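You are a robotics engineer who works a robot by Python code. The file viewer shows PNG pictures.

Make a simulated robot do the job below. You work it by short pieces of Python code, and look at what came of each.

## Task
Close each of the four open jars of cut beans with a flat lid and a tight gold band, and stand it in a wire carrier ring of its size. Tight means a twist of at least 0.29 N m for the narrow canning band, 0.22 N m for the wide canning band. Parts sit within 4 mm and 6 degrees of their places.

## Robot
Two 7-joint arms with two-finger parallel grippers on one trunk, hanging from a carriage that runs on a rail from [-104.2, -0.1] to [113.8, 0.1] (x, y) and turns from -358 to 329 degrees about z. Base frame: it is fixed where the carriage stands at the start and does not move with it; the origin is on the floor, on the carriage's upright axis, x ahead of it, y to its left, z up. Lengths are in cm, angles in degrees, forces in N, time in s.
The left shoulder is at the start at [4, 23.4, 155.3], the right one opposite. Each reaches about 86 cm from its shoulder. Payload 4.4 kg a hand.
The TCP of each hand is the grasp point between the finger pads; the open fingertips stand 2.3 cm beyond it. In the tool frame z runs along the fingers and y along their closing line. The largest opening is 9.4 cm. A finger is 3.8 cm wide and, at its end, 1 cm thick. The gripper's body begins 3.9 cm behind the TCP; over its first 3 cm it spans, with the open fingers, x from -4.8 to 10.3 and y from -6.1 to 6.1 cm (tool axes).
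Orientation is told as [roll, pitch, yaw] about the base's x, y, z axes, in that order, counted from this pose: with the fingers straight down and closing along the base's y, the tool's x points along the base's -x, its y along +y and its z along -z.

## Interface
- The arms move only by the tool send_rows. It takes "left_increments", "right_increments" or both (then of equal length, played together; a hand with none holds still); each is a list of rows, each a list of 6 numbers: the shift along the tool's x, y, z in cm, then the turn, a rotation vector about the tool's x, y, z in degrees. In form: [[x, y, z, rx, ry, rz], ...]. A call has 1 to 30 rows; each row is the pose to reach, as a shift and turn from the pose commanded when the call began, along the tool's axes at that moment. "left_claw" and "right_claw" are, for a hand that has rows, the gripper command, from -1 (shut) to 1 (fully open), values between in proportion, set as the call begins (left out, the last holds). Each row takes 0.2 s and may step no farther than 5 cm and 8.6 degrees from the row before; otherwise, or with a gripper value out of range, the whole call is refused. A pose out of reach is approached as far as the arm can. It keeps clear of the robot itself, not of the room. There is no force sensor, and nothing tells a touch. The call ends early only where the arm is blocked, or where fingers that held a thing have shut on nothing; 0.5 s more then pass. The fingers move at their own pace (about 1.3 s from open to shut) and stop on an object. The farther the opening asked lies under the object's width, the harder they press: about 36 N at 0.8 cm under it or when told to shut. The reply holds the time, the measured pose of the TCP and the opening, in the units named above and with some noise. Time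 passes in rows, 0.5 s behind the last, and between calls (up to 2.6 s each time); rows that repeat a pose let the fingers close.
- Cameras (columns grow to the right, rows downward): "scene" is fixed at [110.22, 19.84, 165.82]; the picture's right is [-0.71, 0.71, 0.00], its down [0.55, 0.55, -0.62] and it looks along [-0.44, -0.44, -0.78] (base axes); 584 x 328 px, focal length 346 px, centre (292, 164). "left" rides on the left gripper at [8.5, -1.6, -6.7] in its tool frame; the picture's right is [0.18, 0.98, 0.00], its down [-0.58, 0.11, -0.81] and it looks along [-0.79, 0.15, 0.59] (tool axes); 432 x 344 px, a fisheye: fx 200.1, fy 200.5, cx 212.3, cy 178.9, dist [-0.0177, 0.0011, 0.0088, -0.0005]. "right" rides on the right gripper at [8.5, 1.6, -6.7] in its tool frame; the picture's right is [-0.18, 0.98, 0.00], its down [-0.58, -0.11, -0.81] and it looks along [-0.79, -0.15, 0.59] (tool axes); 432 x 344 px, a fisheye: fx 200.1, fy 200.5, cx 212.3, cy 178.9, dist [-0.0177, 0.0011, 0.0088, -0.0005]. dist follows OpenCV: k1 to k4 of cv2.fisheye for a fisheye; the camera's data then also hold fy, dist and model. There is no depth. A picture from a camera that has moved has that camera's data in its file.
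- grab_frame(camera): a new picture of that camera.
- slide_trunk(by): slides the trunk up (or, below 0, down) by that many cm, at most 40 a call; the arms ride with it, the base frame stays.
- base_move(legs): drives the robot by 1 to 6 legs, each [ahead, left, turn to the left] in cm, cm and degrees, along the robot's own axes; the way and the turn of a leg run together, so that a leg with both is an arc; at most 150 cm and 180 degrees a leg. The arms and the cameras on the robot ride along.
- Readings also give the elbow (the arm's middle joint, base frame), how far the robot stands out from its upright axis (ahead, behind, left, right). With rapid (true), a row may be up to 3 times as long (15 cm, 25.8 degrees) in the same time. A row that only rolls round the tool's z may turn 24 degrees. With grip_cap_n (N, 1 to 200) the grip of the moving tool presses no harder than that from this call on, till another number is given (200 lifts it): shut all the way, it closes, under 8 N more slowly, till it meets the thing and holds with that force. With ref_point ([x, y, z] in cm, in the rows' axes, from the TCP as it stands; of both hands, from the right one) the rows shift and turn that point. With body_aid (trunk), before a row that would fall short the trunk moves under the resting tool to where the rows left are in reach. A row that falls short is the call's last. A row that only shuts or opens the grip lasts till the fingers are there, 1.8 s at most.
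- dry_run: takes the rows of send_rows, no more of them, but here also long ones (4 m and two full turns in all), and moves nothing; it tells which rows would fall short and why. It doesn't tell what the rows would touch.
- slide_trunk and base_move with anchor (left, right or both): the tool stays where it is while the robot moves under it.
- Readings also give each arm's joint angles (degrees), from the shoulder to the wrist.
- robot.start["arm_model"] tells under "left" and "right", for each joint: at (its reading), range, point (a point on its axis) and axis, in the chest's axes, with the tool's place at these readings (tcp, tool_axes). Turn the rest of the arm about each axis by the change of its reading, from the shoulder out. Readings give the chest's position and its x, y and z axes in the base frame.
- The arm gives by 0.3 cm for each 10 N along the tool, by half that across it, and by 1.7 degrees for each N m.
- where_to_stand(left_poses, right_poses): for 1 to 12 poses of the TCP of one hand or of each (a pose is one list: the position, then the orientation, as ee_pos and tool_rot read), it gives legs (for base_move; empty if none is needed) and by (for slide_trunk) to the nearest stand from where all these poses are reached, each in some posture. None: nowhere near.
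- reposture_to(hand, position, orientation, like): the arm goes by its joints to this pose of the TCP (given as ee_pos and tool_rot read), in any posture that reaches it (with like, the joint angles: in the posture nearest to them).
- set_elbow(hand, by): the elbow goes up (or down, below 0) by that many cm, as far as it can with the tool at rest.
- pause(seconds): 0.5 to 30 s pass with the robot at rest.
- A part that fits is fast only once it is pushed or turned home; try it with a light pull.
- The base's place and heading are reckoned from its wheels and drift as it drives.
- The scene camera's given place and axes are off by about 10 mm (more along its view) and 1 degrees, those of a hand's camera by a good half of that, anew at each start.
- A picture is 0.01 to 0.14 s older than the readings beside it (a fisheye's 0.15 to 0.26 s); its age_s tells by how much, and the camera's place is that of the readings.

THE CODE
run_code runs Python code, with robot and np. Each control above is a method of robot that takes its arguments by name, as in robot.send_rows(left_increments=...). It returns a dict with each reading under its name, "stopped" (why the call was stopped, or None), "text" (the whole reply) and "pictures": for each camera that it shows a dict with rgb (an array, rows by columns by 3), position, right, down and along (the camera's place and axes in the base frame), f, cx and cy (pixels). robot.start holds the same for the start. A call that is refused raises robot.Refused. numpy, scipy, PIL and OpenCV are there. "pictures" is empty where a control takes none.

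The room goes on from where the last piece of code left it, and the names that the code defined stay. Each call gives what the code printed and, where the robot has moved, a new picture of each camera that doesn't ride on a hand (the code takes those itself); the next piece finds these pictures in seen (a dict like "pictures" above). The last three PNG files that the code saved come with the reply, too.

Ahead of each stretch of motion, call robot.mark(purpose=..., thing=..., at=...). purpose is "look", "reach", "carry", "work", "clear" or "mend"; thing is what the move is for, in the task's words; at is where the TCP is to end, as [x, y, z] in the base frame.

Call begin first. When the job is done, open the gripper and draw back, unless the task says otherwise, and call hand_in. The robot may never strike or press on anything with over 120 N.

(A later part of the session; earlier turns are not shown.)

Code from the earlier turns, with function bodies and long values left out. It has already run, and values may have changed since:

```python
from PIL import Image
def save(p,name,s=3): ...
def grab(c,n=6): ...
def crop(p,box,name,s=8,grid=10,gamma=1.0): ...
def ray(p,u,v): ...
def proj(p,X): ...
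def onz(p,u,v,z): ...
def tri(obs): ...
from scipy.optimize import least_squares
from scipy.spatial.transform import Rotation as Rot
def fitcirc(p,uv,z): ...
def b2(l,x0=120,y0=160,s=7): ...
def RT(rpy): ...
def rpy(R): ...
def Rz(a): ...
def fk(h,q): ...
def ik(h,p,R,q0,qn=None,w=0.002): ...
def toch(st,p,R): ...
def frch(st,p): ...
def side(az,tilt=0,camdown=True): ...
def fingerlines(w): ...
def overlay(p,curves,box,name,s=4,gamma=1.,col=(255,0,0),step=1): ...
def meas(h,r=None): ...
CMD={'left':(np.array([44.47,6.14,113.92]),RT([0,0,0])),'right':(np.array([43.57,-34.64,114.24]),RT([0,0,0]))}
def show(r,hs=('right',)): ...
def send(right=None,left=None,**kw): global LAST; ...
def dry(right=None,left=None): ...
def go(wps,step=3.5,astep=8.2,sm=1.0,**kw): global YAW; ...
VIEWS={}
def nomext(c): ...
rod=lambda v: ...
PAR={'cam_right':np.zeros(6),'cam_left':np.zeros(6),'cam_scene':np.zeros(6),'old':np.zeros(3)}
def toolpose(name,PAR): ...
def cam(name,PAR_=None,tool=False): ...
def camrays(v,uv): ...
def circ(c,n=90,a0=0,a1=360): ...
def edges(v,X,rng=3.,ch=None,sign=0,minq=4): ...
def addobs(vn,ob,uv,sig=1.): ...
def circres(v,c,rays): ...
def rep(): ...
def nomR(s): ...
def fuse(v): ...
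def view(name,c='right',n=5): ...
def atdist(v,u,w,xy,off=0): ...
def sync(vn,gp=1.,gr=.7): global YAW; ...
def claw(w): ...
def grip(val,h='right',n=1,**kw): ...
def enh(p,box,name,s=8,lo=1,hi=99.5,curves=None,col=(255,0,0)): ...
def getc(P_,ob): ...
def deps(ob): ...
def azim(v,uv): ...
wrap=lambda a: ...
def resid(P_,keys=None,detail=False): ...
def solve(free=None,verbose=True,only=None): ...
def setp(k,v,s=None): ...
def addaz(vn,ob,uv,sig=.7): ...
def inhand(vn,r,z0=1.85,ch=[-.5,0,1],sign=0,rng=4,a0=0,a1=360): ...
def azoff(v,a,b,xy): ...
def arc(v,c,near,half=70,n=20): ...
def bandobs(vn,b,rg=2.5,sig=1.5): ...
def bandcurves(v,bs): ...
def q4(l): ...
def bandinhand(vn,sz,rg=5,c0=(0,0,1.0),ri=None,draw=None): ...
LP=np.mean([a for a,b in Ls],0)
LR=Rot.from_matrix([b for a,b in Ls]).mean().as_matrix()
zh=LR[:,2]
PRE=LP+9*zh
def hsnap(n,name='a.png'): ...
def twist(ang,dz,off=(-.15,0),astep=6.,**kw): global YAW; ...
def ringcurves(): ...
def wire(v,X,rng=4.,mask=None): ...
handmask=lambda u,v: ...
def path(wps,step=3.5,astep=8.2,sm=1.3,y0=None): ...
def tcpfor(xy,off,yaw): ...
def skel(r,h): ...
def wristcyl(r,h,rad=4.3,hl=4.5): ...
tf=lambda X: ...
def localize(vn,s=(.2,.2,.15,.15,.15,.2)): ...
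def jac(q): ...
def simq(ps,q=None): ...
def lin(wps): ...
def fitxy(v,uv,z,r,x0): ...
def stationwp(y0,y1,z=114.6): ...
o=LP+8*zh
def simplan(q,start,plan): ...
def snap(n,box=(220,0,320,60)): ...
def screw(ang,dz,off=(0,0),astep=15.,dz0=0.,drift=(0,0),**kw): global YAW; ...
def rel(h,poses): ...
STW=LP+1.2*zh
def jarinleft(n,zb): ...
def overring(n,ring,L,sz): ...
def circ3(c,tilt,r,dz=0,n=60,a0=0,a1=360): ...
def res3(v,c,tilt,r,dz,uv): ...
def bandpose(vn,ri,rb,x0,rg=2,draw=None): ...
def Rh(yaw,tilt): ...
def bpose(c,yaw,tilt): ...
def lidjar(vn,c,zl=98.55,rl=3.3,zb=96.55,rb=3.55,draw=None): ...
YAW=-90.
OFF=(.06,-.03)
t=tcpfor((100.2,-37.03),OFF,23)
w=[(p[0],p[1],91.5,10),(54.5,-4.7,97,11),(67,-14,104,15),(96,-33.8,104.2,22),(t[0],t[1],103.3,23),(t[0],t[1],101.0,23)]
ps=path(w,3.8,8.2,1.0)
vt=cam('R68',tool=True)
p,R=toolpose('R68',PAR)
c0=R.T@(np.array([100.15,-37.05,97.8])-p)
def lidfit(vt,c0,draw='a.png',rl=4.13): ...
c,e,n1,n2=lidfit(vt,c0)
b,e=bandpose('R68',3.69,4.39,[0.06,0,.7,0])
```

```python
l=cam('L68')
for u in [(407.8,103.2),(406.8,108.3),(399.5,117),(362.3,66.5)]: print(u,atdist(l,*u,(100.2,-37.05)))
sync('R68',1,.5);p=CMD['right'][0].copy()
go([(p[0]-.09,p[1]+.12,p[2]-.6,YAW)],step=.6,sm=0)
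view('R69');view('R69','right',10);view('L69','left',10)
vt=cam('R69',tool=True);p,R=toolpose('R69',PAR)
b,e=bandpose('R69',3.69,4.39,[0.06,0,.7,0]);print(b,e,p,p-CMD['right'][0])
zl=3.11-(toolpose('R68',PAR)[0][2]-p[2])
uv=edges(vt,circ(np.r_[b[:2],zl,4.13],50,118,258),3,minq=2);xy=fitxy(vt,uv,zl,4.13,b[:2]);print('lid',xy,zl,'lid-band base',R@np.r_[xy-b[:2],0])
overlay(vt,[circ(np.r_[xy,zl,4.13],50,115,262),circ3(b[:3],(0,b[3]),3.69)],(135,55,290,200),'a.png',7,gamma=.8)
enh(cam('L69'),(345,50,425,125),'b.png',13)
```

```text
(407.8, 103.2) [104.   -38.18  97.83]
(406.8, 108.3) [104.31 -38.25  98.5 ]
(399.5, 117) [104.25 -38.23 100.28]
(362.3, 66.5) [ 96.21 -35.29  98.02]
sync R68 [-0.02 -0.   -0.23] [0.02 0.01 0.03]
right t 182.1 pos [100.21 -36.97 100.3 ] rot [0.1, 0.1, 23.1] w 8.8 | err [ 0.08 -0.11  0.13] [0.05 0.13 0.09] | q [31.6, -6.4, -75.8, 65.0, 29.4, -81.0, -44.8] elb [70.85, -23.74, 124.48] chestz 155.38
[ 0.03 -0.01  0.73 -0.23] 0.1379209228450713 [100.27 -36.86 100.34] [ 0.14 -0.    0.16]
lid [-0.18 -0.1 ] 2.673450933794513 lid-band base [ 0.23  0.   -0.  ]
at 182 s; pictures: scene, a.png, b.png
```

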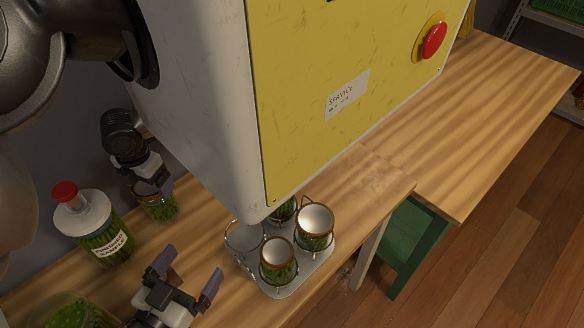

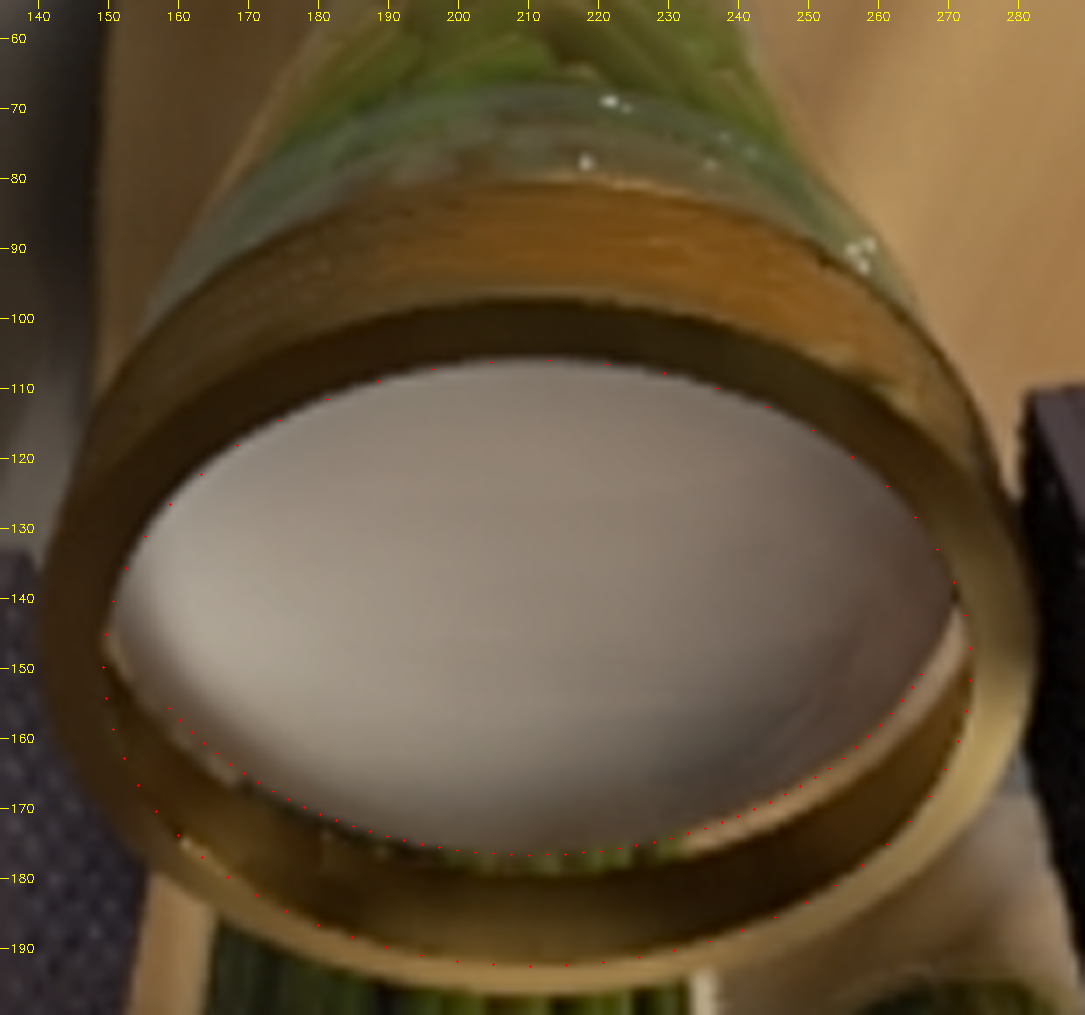

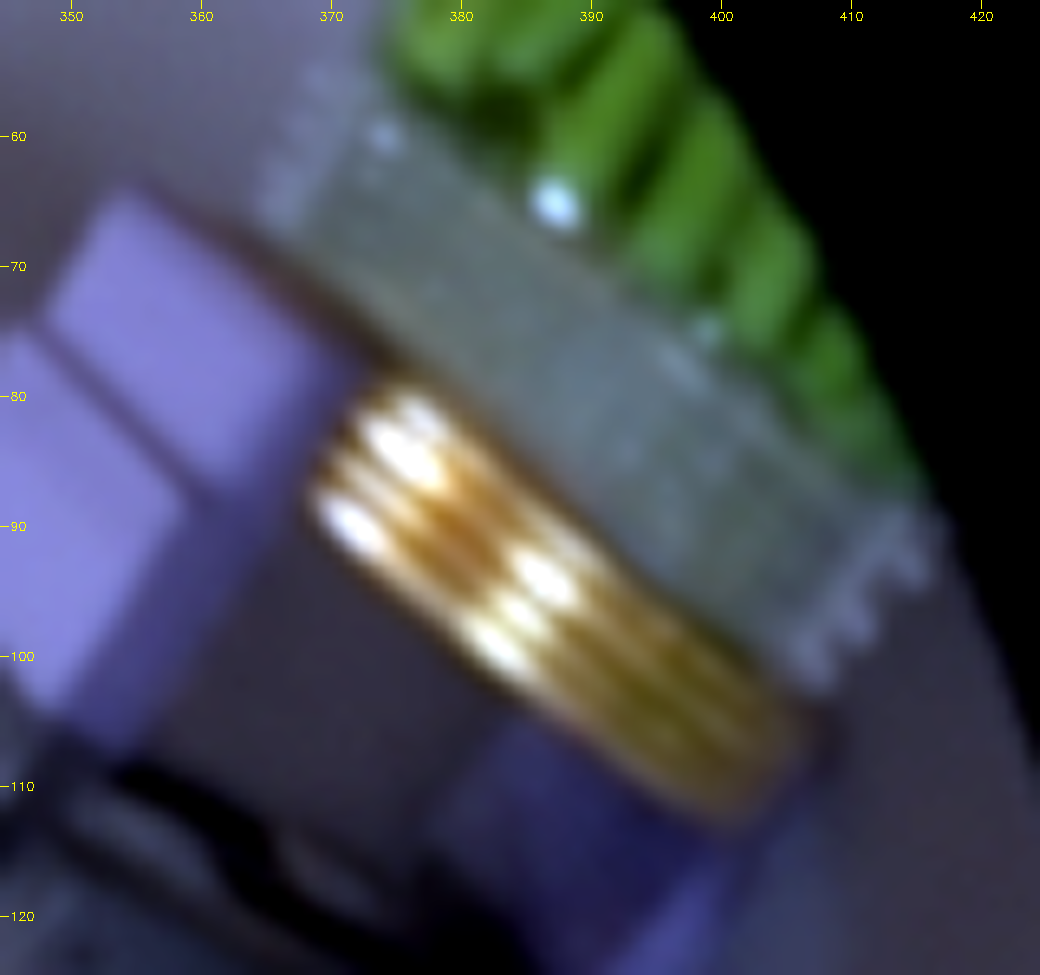

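```python
import cv2
def shift(a,b,box):
    A=cv2.cvtColor(VIEWS[a]['rgb'].astype(np.float32),cv2.COLOR_RGB2GRAY);B=cv2.cvtColor(VIEWS[b]['rgb'].astype(np.float32),cv2.COLOR_RGB2GRAY)
    x0,y0,x1,y1=box;m=10;s=10
    T=cv2.resize(A[y0:y1,x0:x1],None,fx=s,fy=s,interpolation=cv2.INTER_CUBIC);S=cv2.resize(B[y0-m:y1+m,x0-m:x1+m],None,fx=s,fy=s,interpolation=cv2.INTER_CUBIC)
    r=cv2.matchTemplate(S,T,cv2.TM_CCOEFF_NORMED);_,q,_,loc=cv2.minMaxLoc(r)
    c=np.array([(x0+x1-1)/2,(y0+y1-1)/2]);return c,c+np.array(loc)/s-m,q
l=cam('L68')
for box,off in [((335,72,362,100),-4.3),((365,84,380,100),-4.3),((378,94,395,110),-4.3),((392,108,405,120),0)]:
    a,b_,q=shift('L68','L69',box);print(b_-a,round(q,3),atdist(l,*b_,(100.2,-37.05),off-.1)-atdist(l,*a,(100.2,-37.05),off))
for vn,z0 in (('R68',3.11),('R69',2.55)):
    vt=cam(vn,tool=True);c=np.array([0.05,0.05,z0])
    for g in (3,2):
        u1=edges(vt,circ(np.r_[c,4.13],50,118,258),g,minq=2)
        u2=edges(vt,circ(np.r_[c+[0,0,1.92],4.25],30,-40,62),g,minq=1)
        r1,r2=camrays(vt,u1),camrays(vt,u2)
        r=least_squares(lambda q:np.r_[circres(vt,np.r_[q,4.13],r1),circres(vt,np.r_[q+[0,0,1.92],4.25],r2)],c,loss='cauchy',f_scale=.4);c=r.x
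    print(vn,c,np.median(abs(r.fun)))
for zl in (2.4,2.45,2.5,2.55):print(zl,fitxy(vt,u1,zl,4.13,[0,0]))
```

```text
[ 0.9 -4.2] 0.996 [-0.11  0.17 -0.59]
[ 1.4 -4.2] 0.988 [-0.09  0.15 -0.59]
[ 1.5 -4.2] 0.958 [-0.11  0.14 -0.58]
[ 2.1 -3.7] 0.916 [-0.06  0.12 -0.66]
R68 [0.06 0.14 3.12] 0.23941914144776033
R69 [0.12 0.05 2.2 ] 0.2502546161843635
2.4 [-0.07  0.16]
2.45 [-0.15  0.15]
2.5 [-0.22  0.14]
2.55 [-0.3   0.14]
at 182 s; pictures: none, as the robot has not moved
```

```python
p=CMD['right'][0].copy()
go([(p[0]+.03,p[1]-.04,p[2]-.2,YAW),(p[0]+.03,p[1]-.04,p[2]-.88,YAW)],step=.35,sm=0)
view('R70');snap(70,(345,45,430,120))
print(bandpose('R70',3.69,4.39,[0.06,0,.7,0]))
for box,off in [((337,68,362,96),-4.3),((367,80,382,96),-4.3)]:
    a,b_,q=shift('L69','L70',box);print(b_-a,round(q,3),atdist(l,*b_,(100.2,-37.05),off)-atdist(l,*a,(100.2,-37.05),off))
a,b_,q=shift('L69','L70',(372,40,400,62));print('jar',b_-a,q)
```

```text
right t 183.0 pos [100.26 -37.    99.46] rot [0.0, 0.1, 23.1] w 8.8 | err [ 0.1  -0.1   0.17] [-0.04  0.09  0.09] | q [31.4, -6.9, -75.9, 63.1, 29.2, -79.6, -45.4] elb [71.58, -23.49, 124.14] chestz 155.38
fused err [ 0.   -0.02  0.11] [-0.06  0.06  0.06]
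(array([ 0.04, -0.01,  0.73, -0.1 ]), np.float64(0.14957997706753914))
[ 2.3 -3.7] 0.995 [ 0.01 -0.01 -0.63]
[ 2.4 -3.8] 0.993 [-0.01  0.   -0.63]
jar [0. 0.] 0.9954214096069336
at 183 s; pictures: scene, r.png, l.png
```

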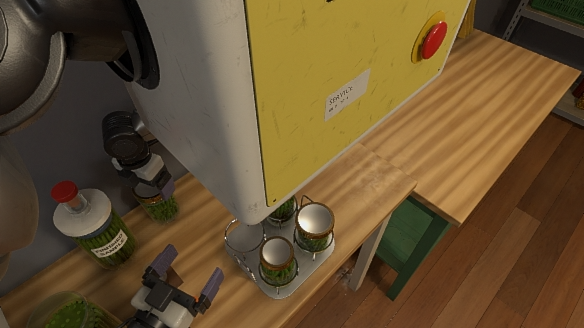

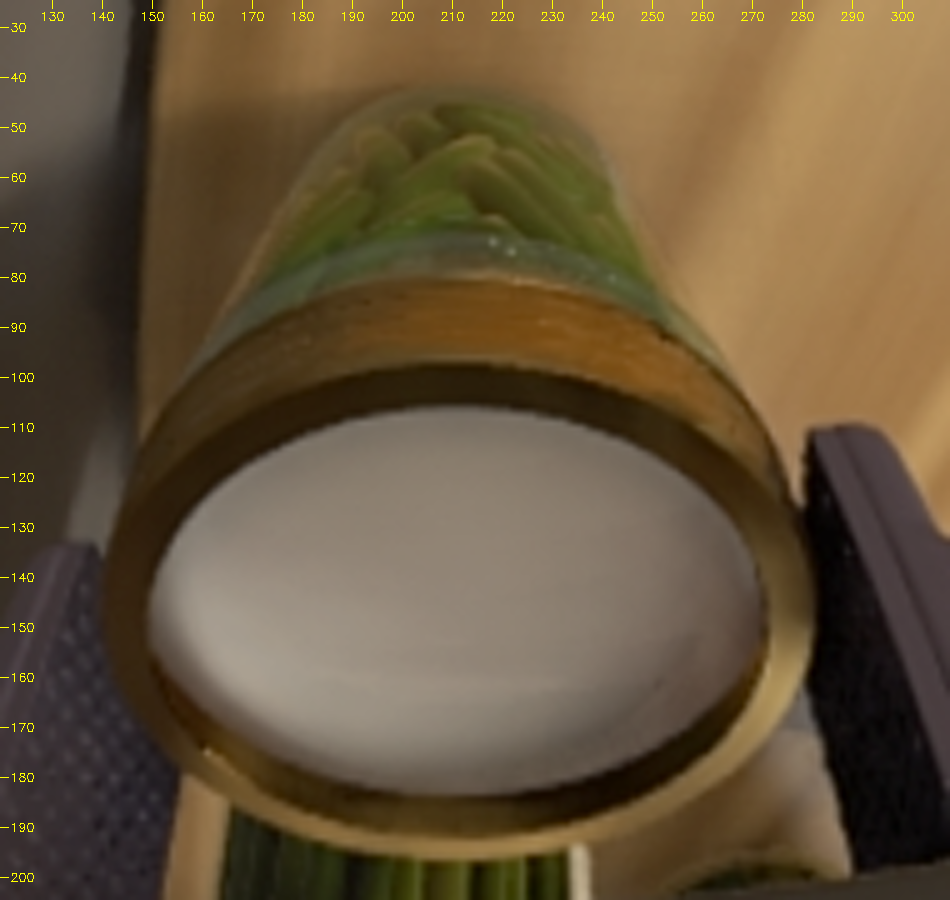

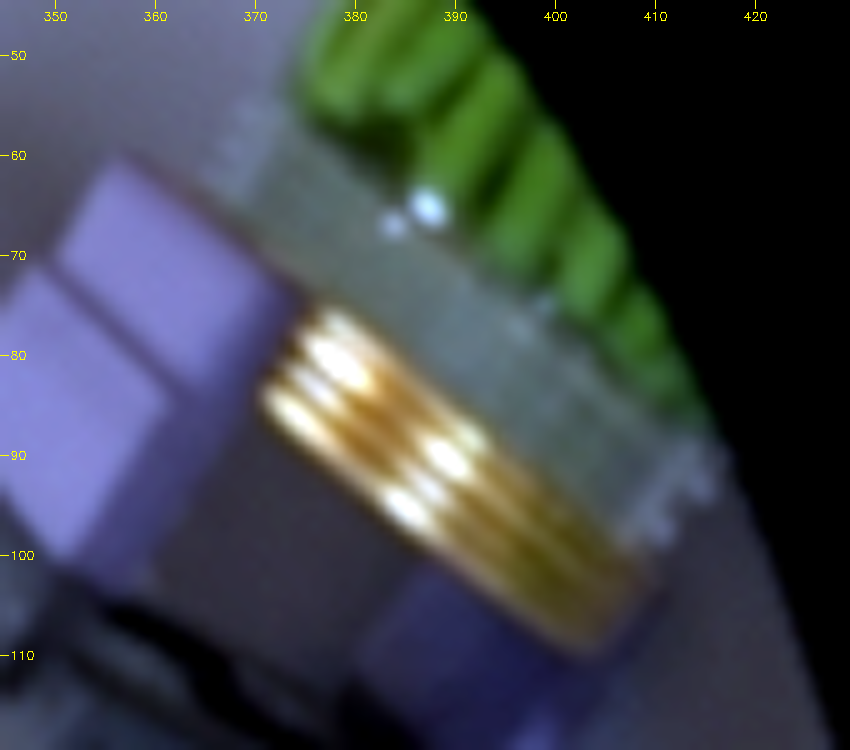

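```python
for k in VIEWS:
    if k[0]=='R' and 'tool' in VIEWS[k]:
        p,R=VIEWS[k]['tool']
        if 97<p[2]<103: print(k,np.round(p,2),round(np.degrees(np.arctan2(-R[1,0],-R[0,0]))))
vt=cam('R70',tool=True)
uv=edges(vt,circ(np.r_[.04,-.01,1.85,4.13],50,125,250),3,minq=2);ry=camrays(vt,uv)
r=least_squares(lambda q:circres(vt,np.r_[.04,q,4.13],ry),[0,1.85],loss='cauchy',f_scale=.4);print('lid far',r.x)
uv=edges(vt,circ(np.r_[.04,-.01,3.8,4.25],30,-30,50),3,minq=1);ry=camrays(vt,uv)
r=least_squares(lambda q:circres(vt,np.r_[.04,q,4.25],ry),[0,3.8],loss='cauchy',f_scale=.4);print('bead',r.x-[0,1.92])
```

```text
R7 [ 93.19 -27.41 100.67] -45
R8 [ 93.38 -27.37 100.12] -45
R11 [ 93.13 -27.38 102.31] 120
R12 [ 93.22 -27.33 100.01] 120
R13 [ 93.09 -27.2   99.74] 0
R14 [ 93.22 -27.31  99.61] -135
R15 [ 93.26 -27.32 100.52] -135
R21 [ 90.61  -3.23 100.23] -60
R22 [90.48 -3.44 99.92] -60
R25 [ 79.56 -27.62 102.71] -57
R26 [ 79.39 -27.29  99.93] -57
R27 [ 79.41 -27.28  99.93] -57
R30 [ 79.23 -27.36 101.61] 120
R31 [ 79.23 -27.04  99.47] 120
R32 [ 79.23 -27.07  98.85] -135
R33 [ 79.24 -27.08  99.91] -135
R38 [78.96 -3.34 99.46] -85
R39 [79.06 -3.32 99.21] -85
R43 [ 77.43 -38.   100.76] -50
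R44 [ 77.38 -38.15 100.64] -50
R47 [ 77.45 -38.17 102.29] 24
R48 [ 77.57 -38.05 100.21] 24
R49 [ 76.55 -38.06 102.69] 3
R50 [ 77.47 -38.1  100.25] 3
R51 [ 77.44 -37.97 100.09] 24
R52 [ 77.41 -38.05  99.86] 24
R53 [ 77.26 -38.15  99.51] 172
R54 [ 77.46 -38.05 100.9 ] 172
R59 [ 79.06 -14.83  99.91] -90
R60 [ 79.02 -14.93  99.57] -90
R63 [100.25 -37.08 102.61] -20
R64 [100.49 -37.02  99.92] -20
R65 [100.37 -37.11  99.75] -20
R68 [100.22 -36.98 100.77] 23
R69 [100.27 -36.86 100.34] 23
R70 [100.16 -36.92  99.4 ] 23
lid far [-0.04  1.83]
bead [0.04 1.7 ]
at 183 s; pictures: none, as the robot has not moved
```

```python
ims=[crop(VIEWS[k],(140,55,285,200),'a.png',4,gamma=.8) for k in ('R31','R32','R70')]
Image.fromarray(np.hstack(ims)).save('a.png')
def depth(vn,z0):
    vt=cam(vn,tool=True);b,e=bandpose(vn,3.69,4.39,[0.03,0,.8,0],rg=3)
    uv=edges(vt,circ(np.r_[b[:2],b[2]+z0,4.13],50,135,240),2.5,minq=2);ry=camrays(vt,uv)
    r=least_squares(lambda q:circres(vt,np.r_[b[0],q,4.13],ry),[0,b[2]+z0],loss='cauchy',f_scale=.4);print(vn,'band',b,'lid below band top',r.x[1]-b[2],'dy',r.x[0]-b[1])
depth('R31',.9);depth('R70',1.1)
```

```text
R31 band [-0.05 -0.01  0.89 -0.56] lid below band top 0.9425896913287369 dy -0.07967860229512087
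R70 band [ 0.04 -0.01  0.73 -0.11] lid below band top 1.0955116810521064 dy -0.01494464311002564
at 183 s; pictures: a.png
```

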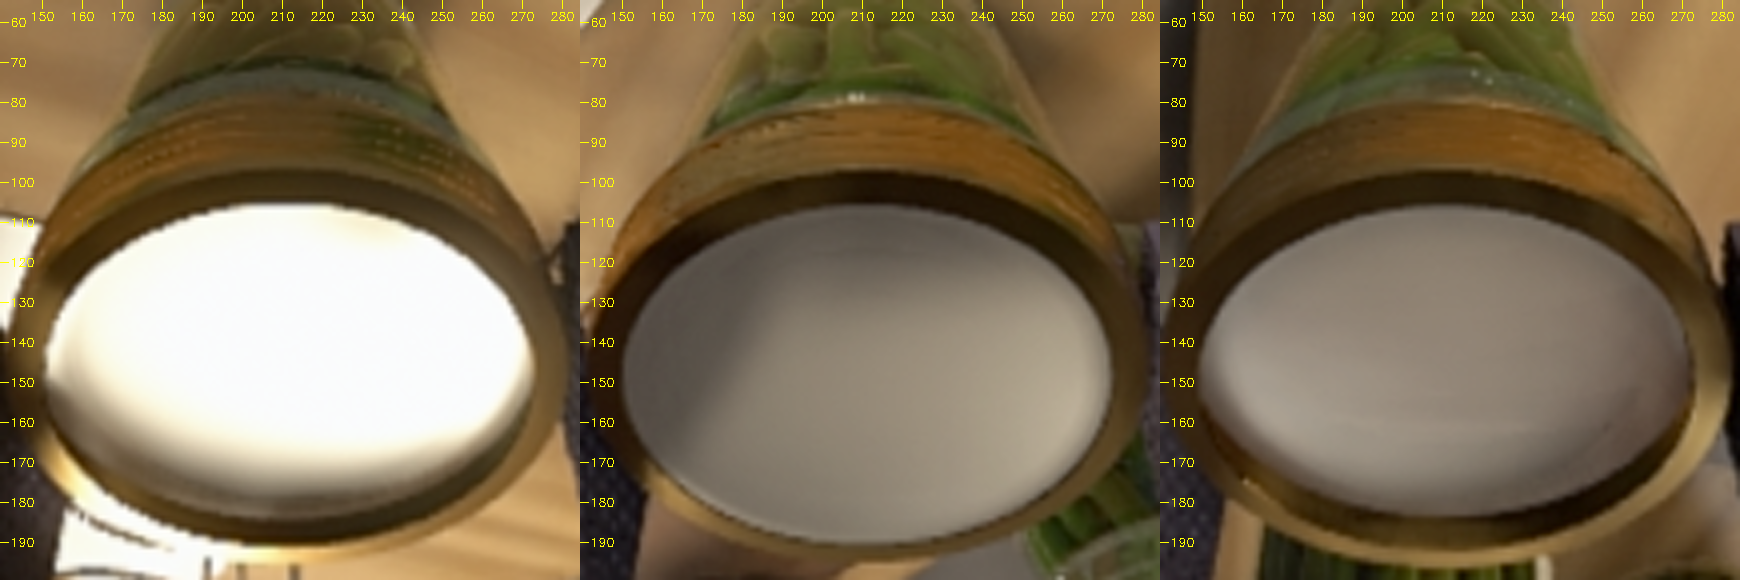

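```python
p=CMD['right'][0]
robot.mark(purpose='work',thing='wide gold band',at=[float(p[0]),float(p[1]),float(p[2]-.6)])
screw(146,.32,(.04,-.01),15,dz0=.28)
view('R71');snap(71,(335,30,432,130))
depth('R71',.7);print(YAW,CMD['right'][0])
a,b_,q=shift('L70','L71',(372,40,400,62));print('jar',b_-a,q)
```

```text
right t 185.8 pos [100.07 -37.03  98.93] rot [0.0, 0.2, -123.0] w 8.8 | err [-0.05 -0.06  0.24] [ 0.17 -0.11 -0.01] | q [23.4, -10.3, -61.6, 61.7, 16.0, -82.3, 91.0] elb [73.59, -19.54, 122.61] chestz 155.4
fused err [-0.01 -0.02  0.24] [ 0.09 -0.04  0.01]
R71 band [ 0.02 -0.03  0.79  0.01] lid below band top 0.8158903547064247 dy 0.37621936312192616
-122.98579608571063 [100.12 -36.97  98.69]
jar [-4.8 -6. ] 0.9383142590522766
at 186 s; pictures: scene, r.png, l.png
```

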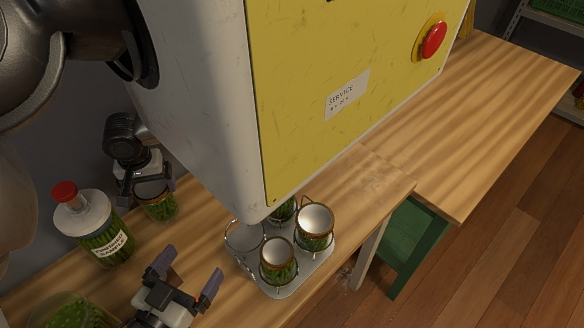

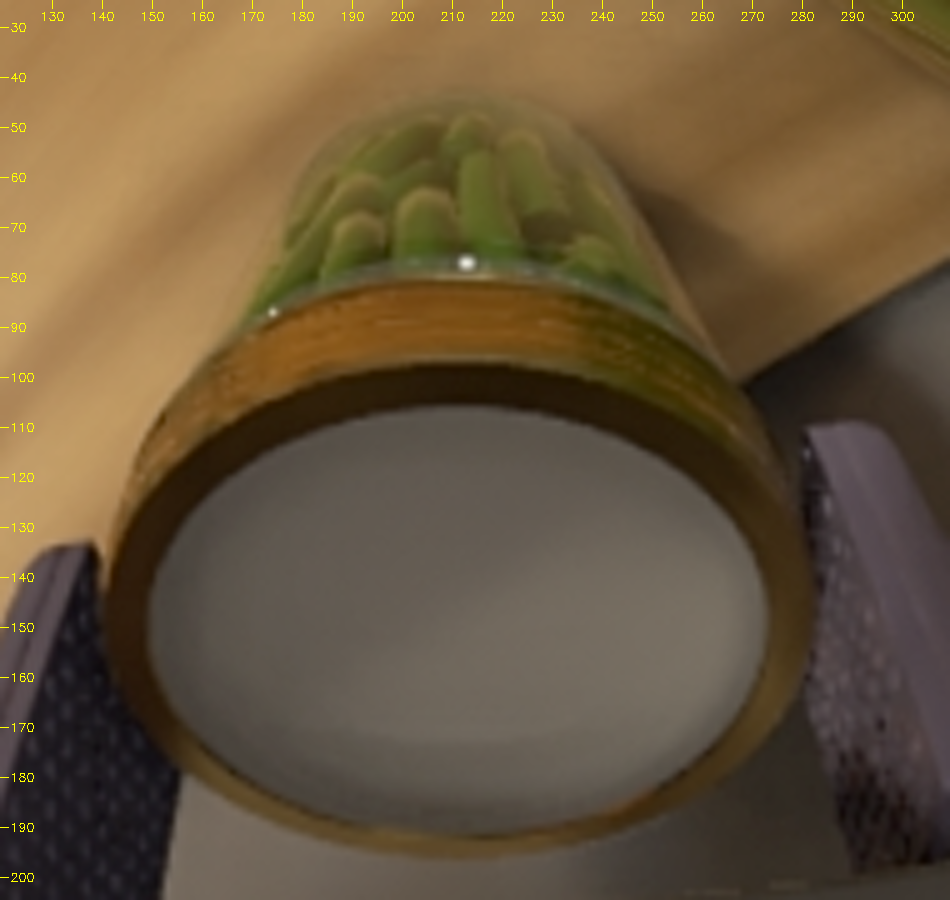

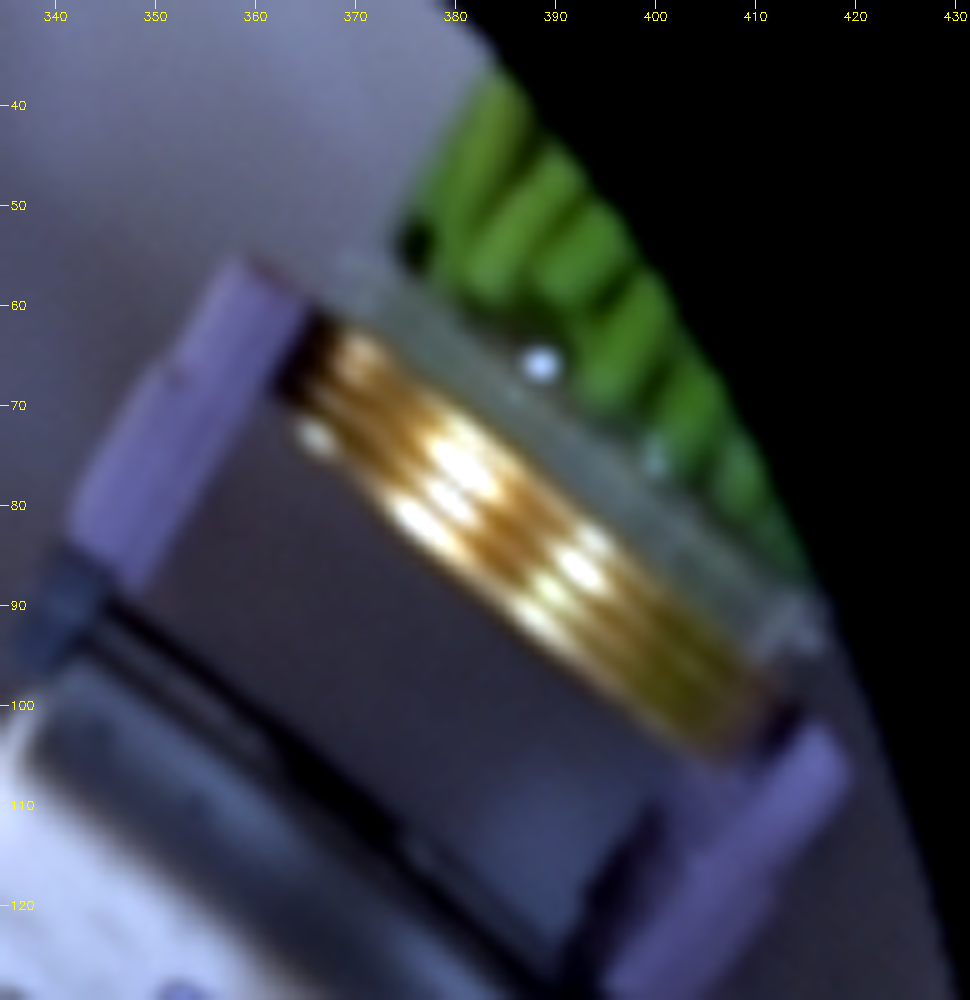

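```python
p=CMD['right'][0].copy()
robot.mark(purpose='carry',thing='wide jar of cut beans',at=[float(STW[0]),float(STW[1]),113.8])
go([(p[0],p[1],p[2]+1.5,YAW)],step=.5,sm=0)
view('R72');snap(72,(335,30,432,130))
print(bandpose('R72',3.69,4.39,[0.03,0,.8,0]))
l=cam('L72')
for box in [(376,44,402,66),(370,70,400,95)]:
    a,b_,q=shift('L71','L72',box);print(b_-a,round(q,3),atdist(l,*b_,(100.2,-37.05),-3.8)-atdist(l,*a,(100.2,-37.05),-3.8))
a,b_,q=shift('R71','R72',(185,50,235,74));print('beans in right cam',b_-a,q)
print(STW,PRE,LP,zh,o)
```

```text
right t 187.1 pos [100.17 -37.   100.42] rot [-0.1, 0.2, -122.7] w 8.8 | err [ 0.05 -0.03  0.23] [ 0.22 -0.02  0.29] | q [24.0, -9.3, -62.5, 65.2, 17.2, -85.0, 92.2] elb [72.84, -19.88, 122.49] chestz 155.38
fused err [ 0.02 -0.03  0.18] [ 0.09 -0.    0.28]
(array([ 0.02, -0.03,  0.77, -0.4 ]), np.float64(0.2533988380924297))
[0.5 1.3] 0.77 [ 0.12 -0.05  0.1 ]
[-6.1  8.5] 0.985 [-0.05  0.02  1.48]
beans in right cam [-1.1  0.2] 0.9558311104774475
[104.8   -9.92 104.97] [ 97.45 -12.53 104.94] [105.93  -9.52 104.97] [-0.94 -0.33 -0.  ] [ 98.4  -12.2  104.95]
at 187 s; pictures: scene, r.png, l.png
```

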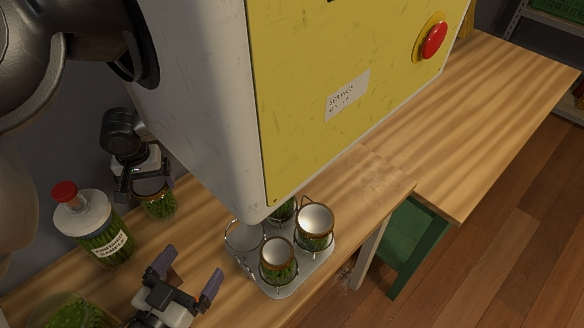

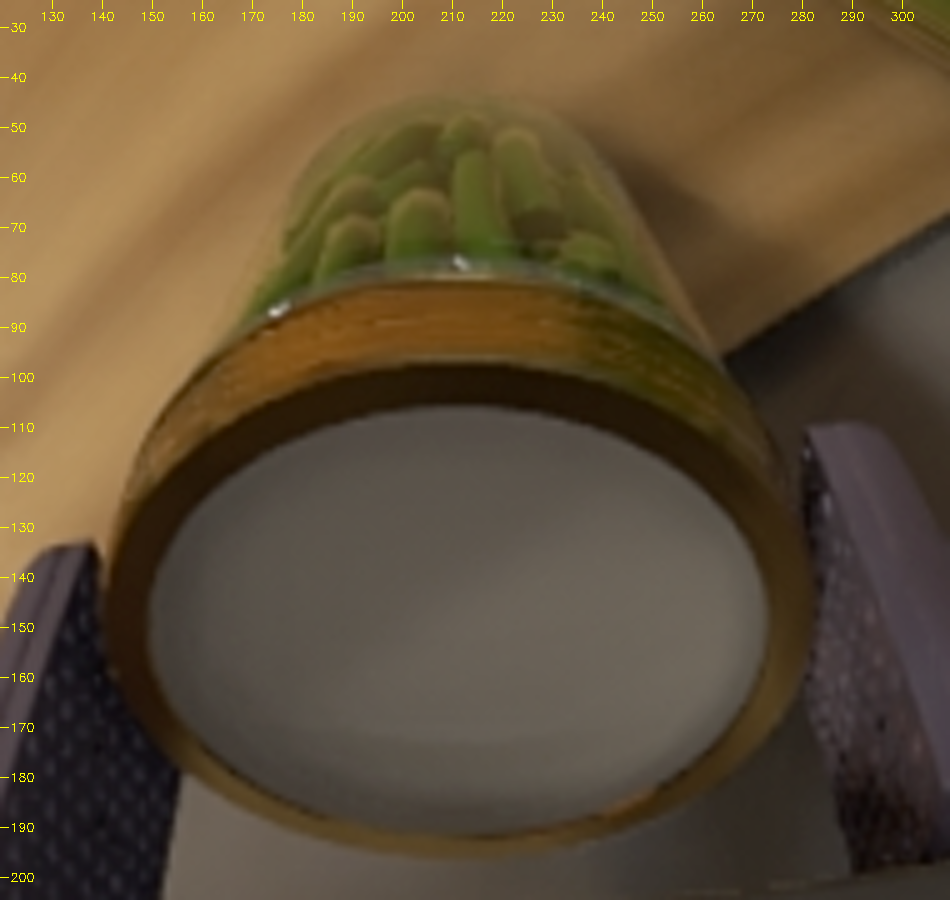

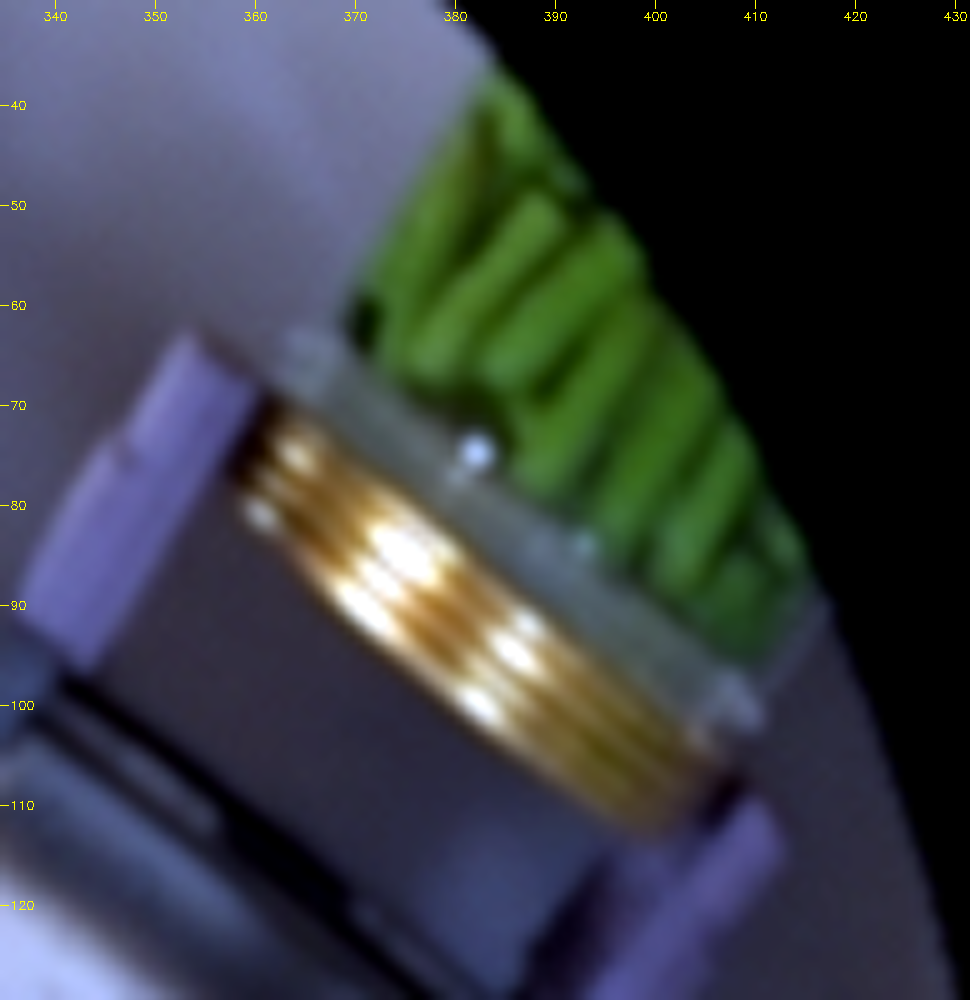

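```python
p=CMD['right'][0].copy()
w=[(99.6,-35.5,104,-100),(96.8,-22,112,-20),(96.8,-14.5,113.7,25),(PRE[0]+1,PRE[1]+.35,113.7,48),(STW[0],STW[1],113.7,85)]
ps=path(w,2.8,8.2,1.0);print(len(ps),simq(ps));print(dry(right=ps))
P_=np.array([q[0] for q in ps]);print(np.round((P_-LP)@LR,1)[-10:])
go(w,step=2.8,sm=1.0)
view('R73');jarinleft(73,100.6)
a,b_,q=shift('R72','R73',(185,50,235,74));print('beans in right cam',b_-a,q)
hsnap(73)
```

```text
27 (array([  50.,  -19., -116.,  104.,   51.,  -90.,  -44.]), array([ 78.7, -29.6, 131.9]), np.float64(-29.7))
every row is in reach
[[-8.6  2.5 10.5]
 [-8.7  1.4  9.9]
 [-8.8  0.8  9.1]
 [-8.8  0.3  8.3]
 [-8.8  0.   7.1]
 [-8.7 -0.   5.6]
 [-8.7 -0.   4.1]
 [-8.7 -0.   2.7]
 [-8.7 -0.   1.4]
 [-8.7 -0.   1.2]]
right t 193.1 pos [104.81 -10.02 114.05] rot [0.0, -0.2, 84.8] w 8.8 | err [ 0.01 -0.1   0.35] [ 0.2  -0.02 -0.2 ] | q [47.2, -17.3, -113.9, 104.0, 49.0, -92.7, -46.3] elb [77.84, -28.68, 130.65] chestz 155.28
tcp in holder frame [-9.03 -0.02  1.13]
beans in right cam [ 0.2 -0.3] 0.6249755620956421
right fused err [0.04 0.02 0.3 ] [ 0.19  0.04 -0.13] 8.8
left fused err [ 0.04 -0.05  0.06] [0.04 0.04 0.18] 9.37
at 193 s; pictures: scene, b.png, a.png
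```

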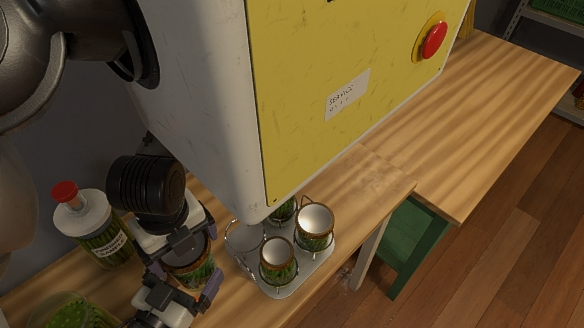

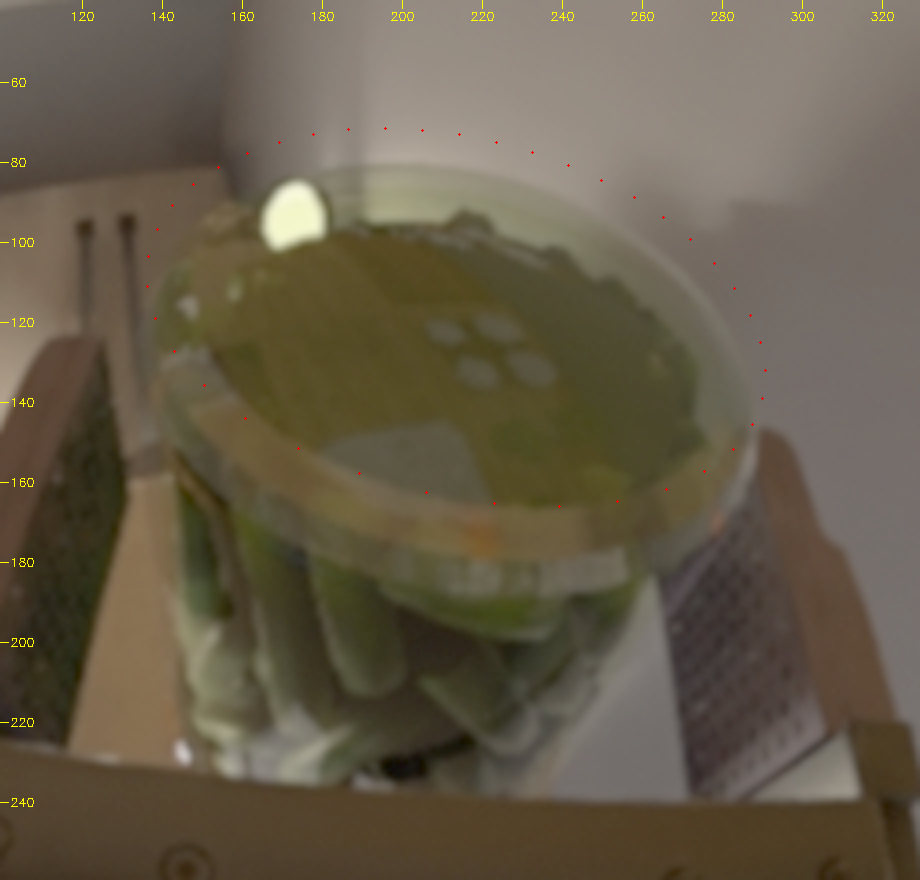

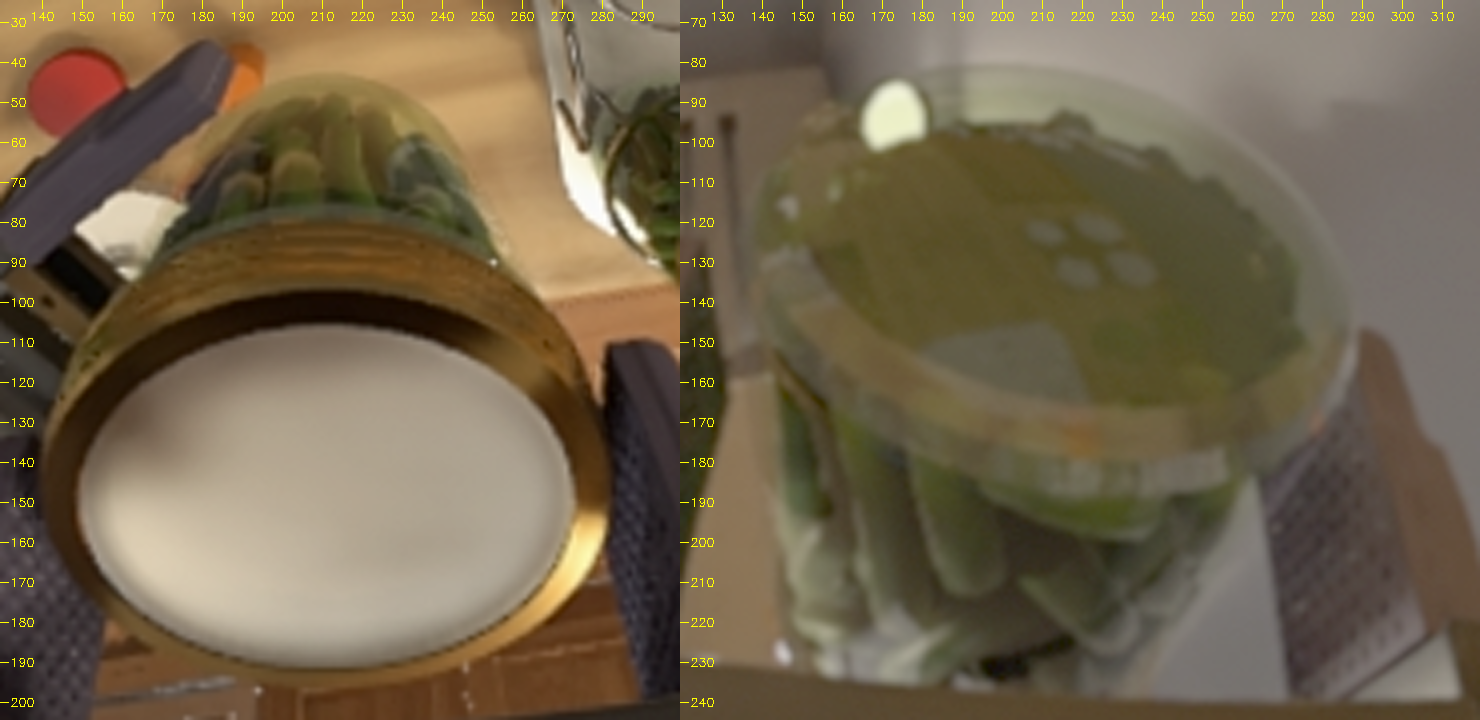

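```python
robot.mark(purpose='work',thing='wide gold band',at=[float(STW[0]),float(STW[1]),113.3])
grip(-1,'left',grip_cap_n=24)
hsnap(74,'b.png')
twist(180,.45,(0,0),astep=10,grip_cap_n=24)
view('R75');hsnap(75);print(YAW)
```

```text
left t 194.3 pos [105.88  -9.64 104.96] rot [-47.4, -89.8, -112.9] w 7.98 | err [-0.05 -0.12 -0.01] [0.06 0.08 0.14] | q [-35.6, 43.3, -35.4, 96.9, -21.4, 50.4, 21.1] elb [135.46, 10.1, 130.56] chestz 155.27
right fused err [ 0.02 -0.02  0.32] [0.25 0.11 0.11] 8.8
left fused err [ 0.03 -0.07  0.04] [0.06 0.12 0.2 ] 7.98
right t 198.7 pos [104.66 -10.08 113.7 ] rot [0.3, 0.2, -93.0] w 8.87 | err [-0.14 -0.16  0.45] [ 0.18 -0.31  2.  ] | q [28.0, -11.1, -100.7, 104.1, 31.1, -106.4, 114.4] elb [74.32, -20.39, 123.18] chestz 155.32
left t 198.7 pos [106.05  -9.57 104.79] rot [-8.7, -89.5, -153.3] w 7.97 | err [ 0.12 -0.05 -0.18] [ 0.1  -0.29 -1.56] | q [-34.5, 43.9, -36.5, 96.6, -22.4, 50.6, 22.0] elb [135.83, 9.64, 130.41] chestz 155.32
right fused err [-0.14 -0.14  0.5 ] [ 0.11 -0.19  1.96] 8.87
left fused err [ 0.02 -0.02 -0.17] [ 0.07 -0.29 -1.51] 7.97
-95
at 199 s; pictures: scene, b.png, a.png
```

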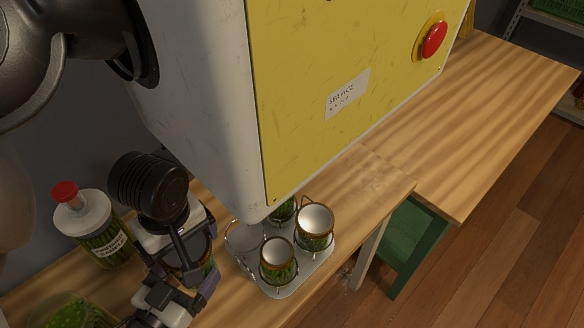

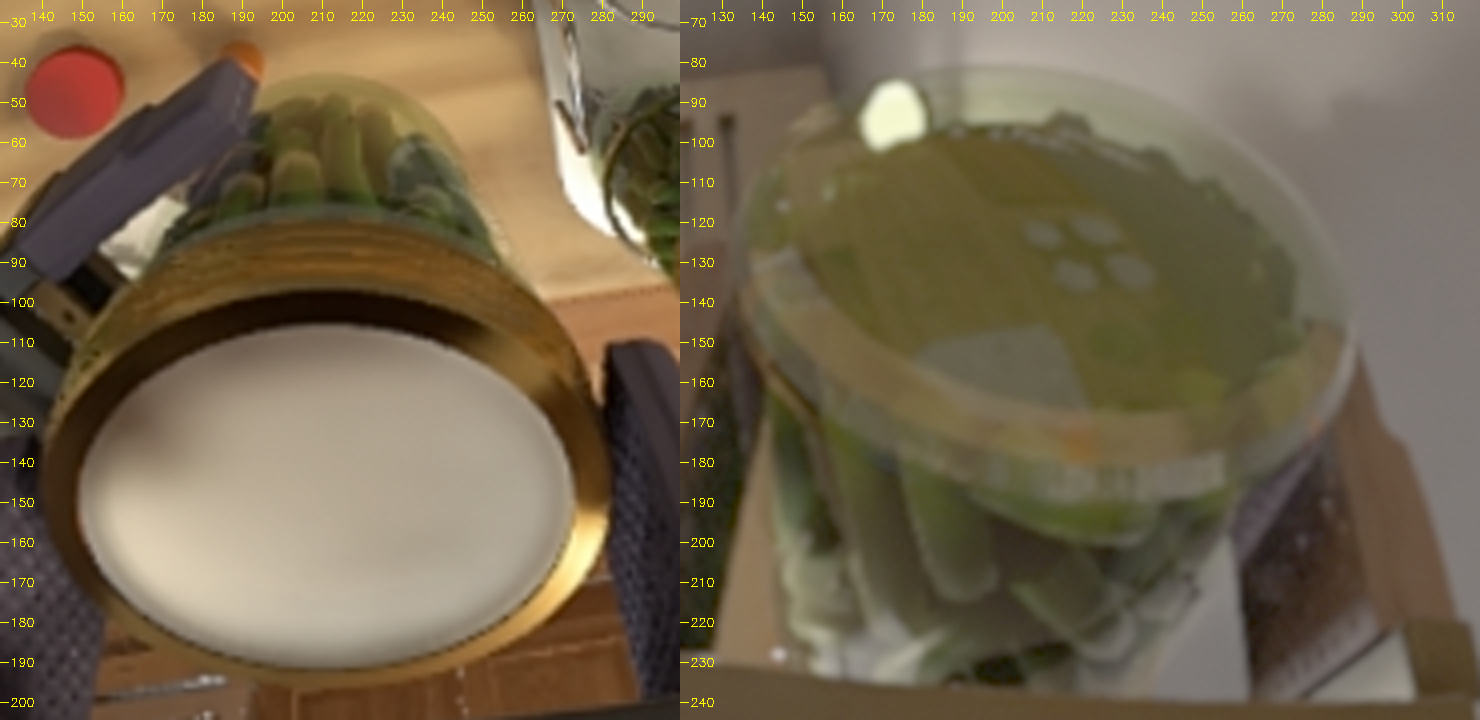

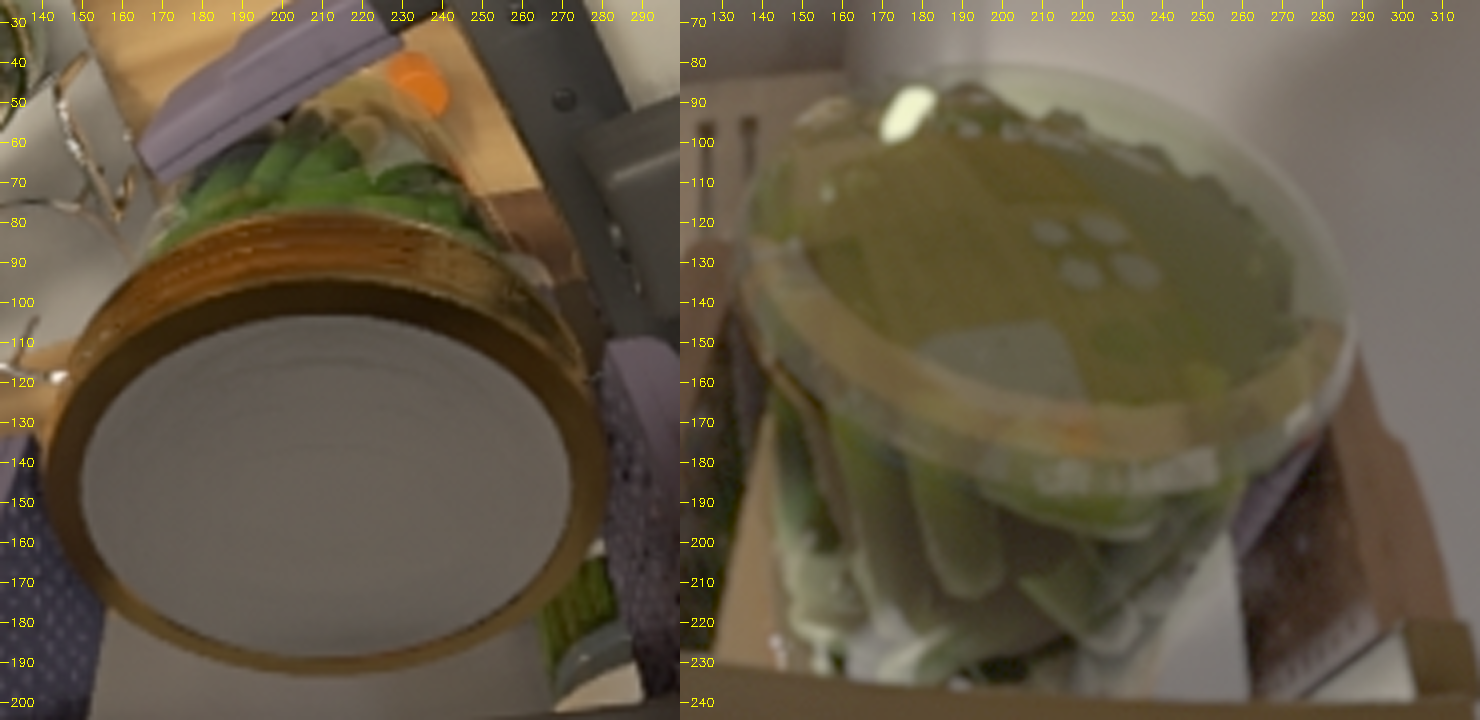

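```python
print(bandpose('R75',3.69,4.39,[0.15,0,.85,0],rg=3,draw='b.png'))
print([k for k in VIEWS if k[0]=='R' and k[1:].isdigit() and 33<int(k[1:])<39])
for k in ('R35','R36','R37'):
    if k in VIEWS: print(k,VIEWS[k]['tool'][0],bandpose(k,3.69,4.39,[0.05,0,.85,0],rg=3))
ims=[crop(VIEWS[k],(140,35,285,200),'a.png',4,gamma=.8) for k in ('R36','R37','R75') if k in VIEWS]
Image.fromarray(np.hstack(ims)).save('a.png')
```

```text
(array([ 0.06, -0.02,  1.  ,  0.63]), np.float64(0.1393234368329211))
['R34', 'R35', 'R36', 'R37', 'R38']
R35 [104.64  -9.9  113.55] (array([-0.07, -0.02,  0.95,  0.51]), np.float64(0.11133375325581156))
R36 [104.79 -10.03 113.61] (array([ 0.07, -0.02,  1.15,  0.32]), np.float64(0.11619199286075146))
R37 [ 78.75  -3.36 105.32] (array([ 0.03, -0.03,  1.14,  0.28]), np.float64(0.15645524327776633))
at 199 s; pictures: b.png, a.png
```

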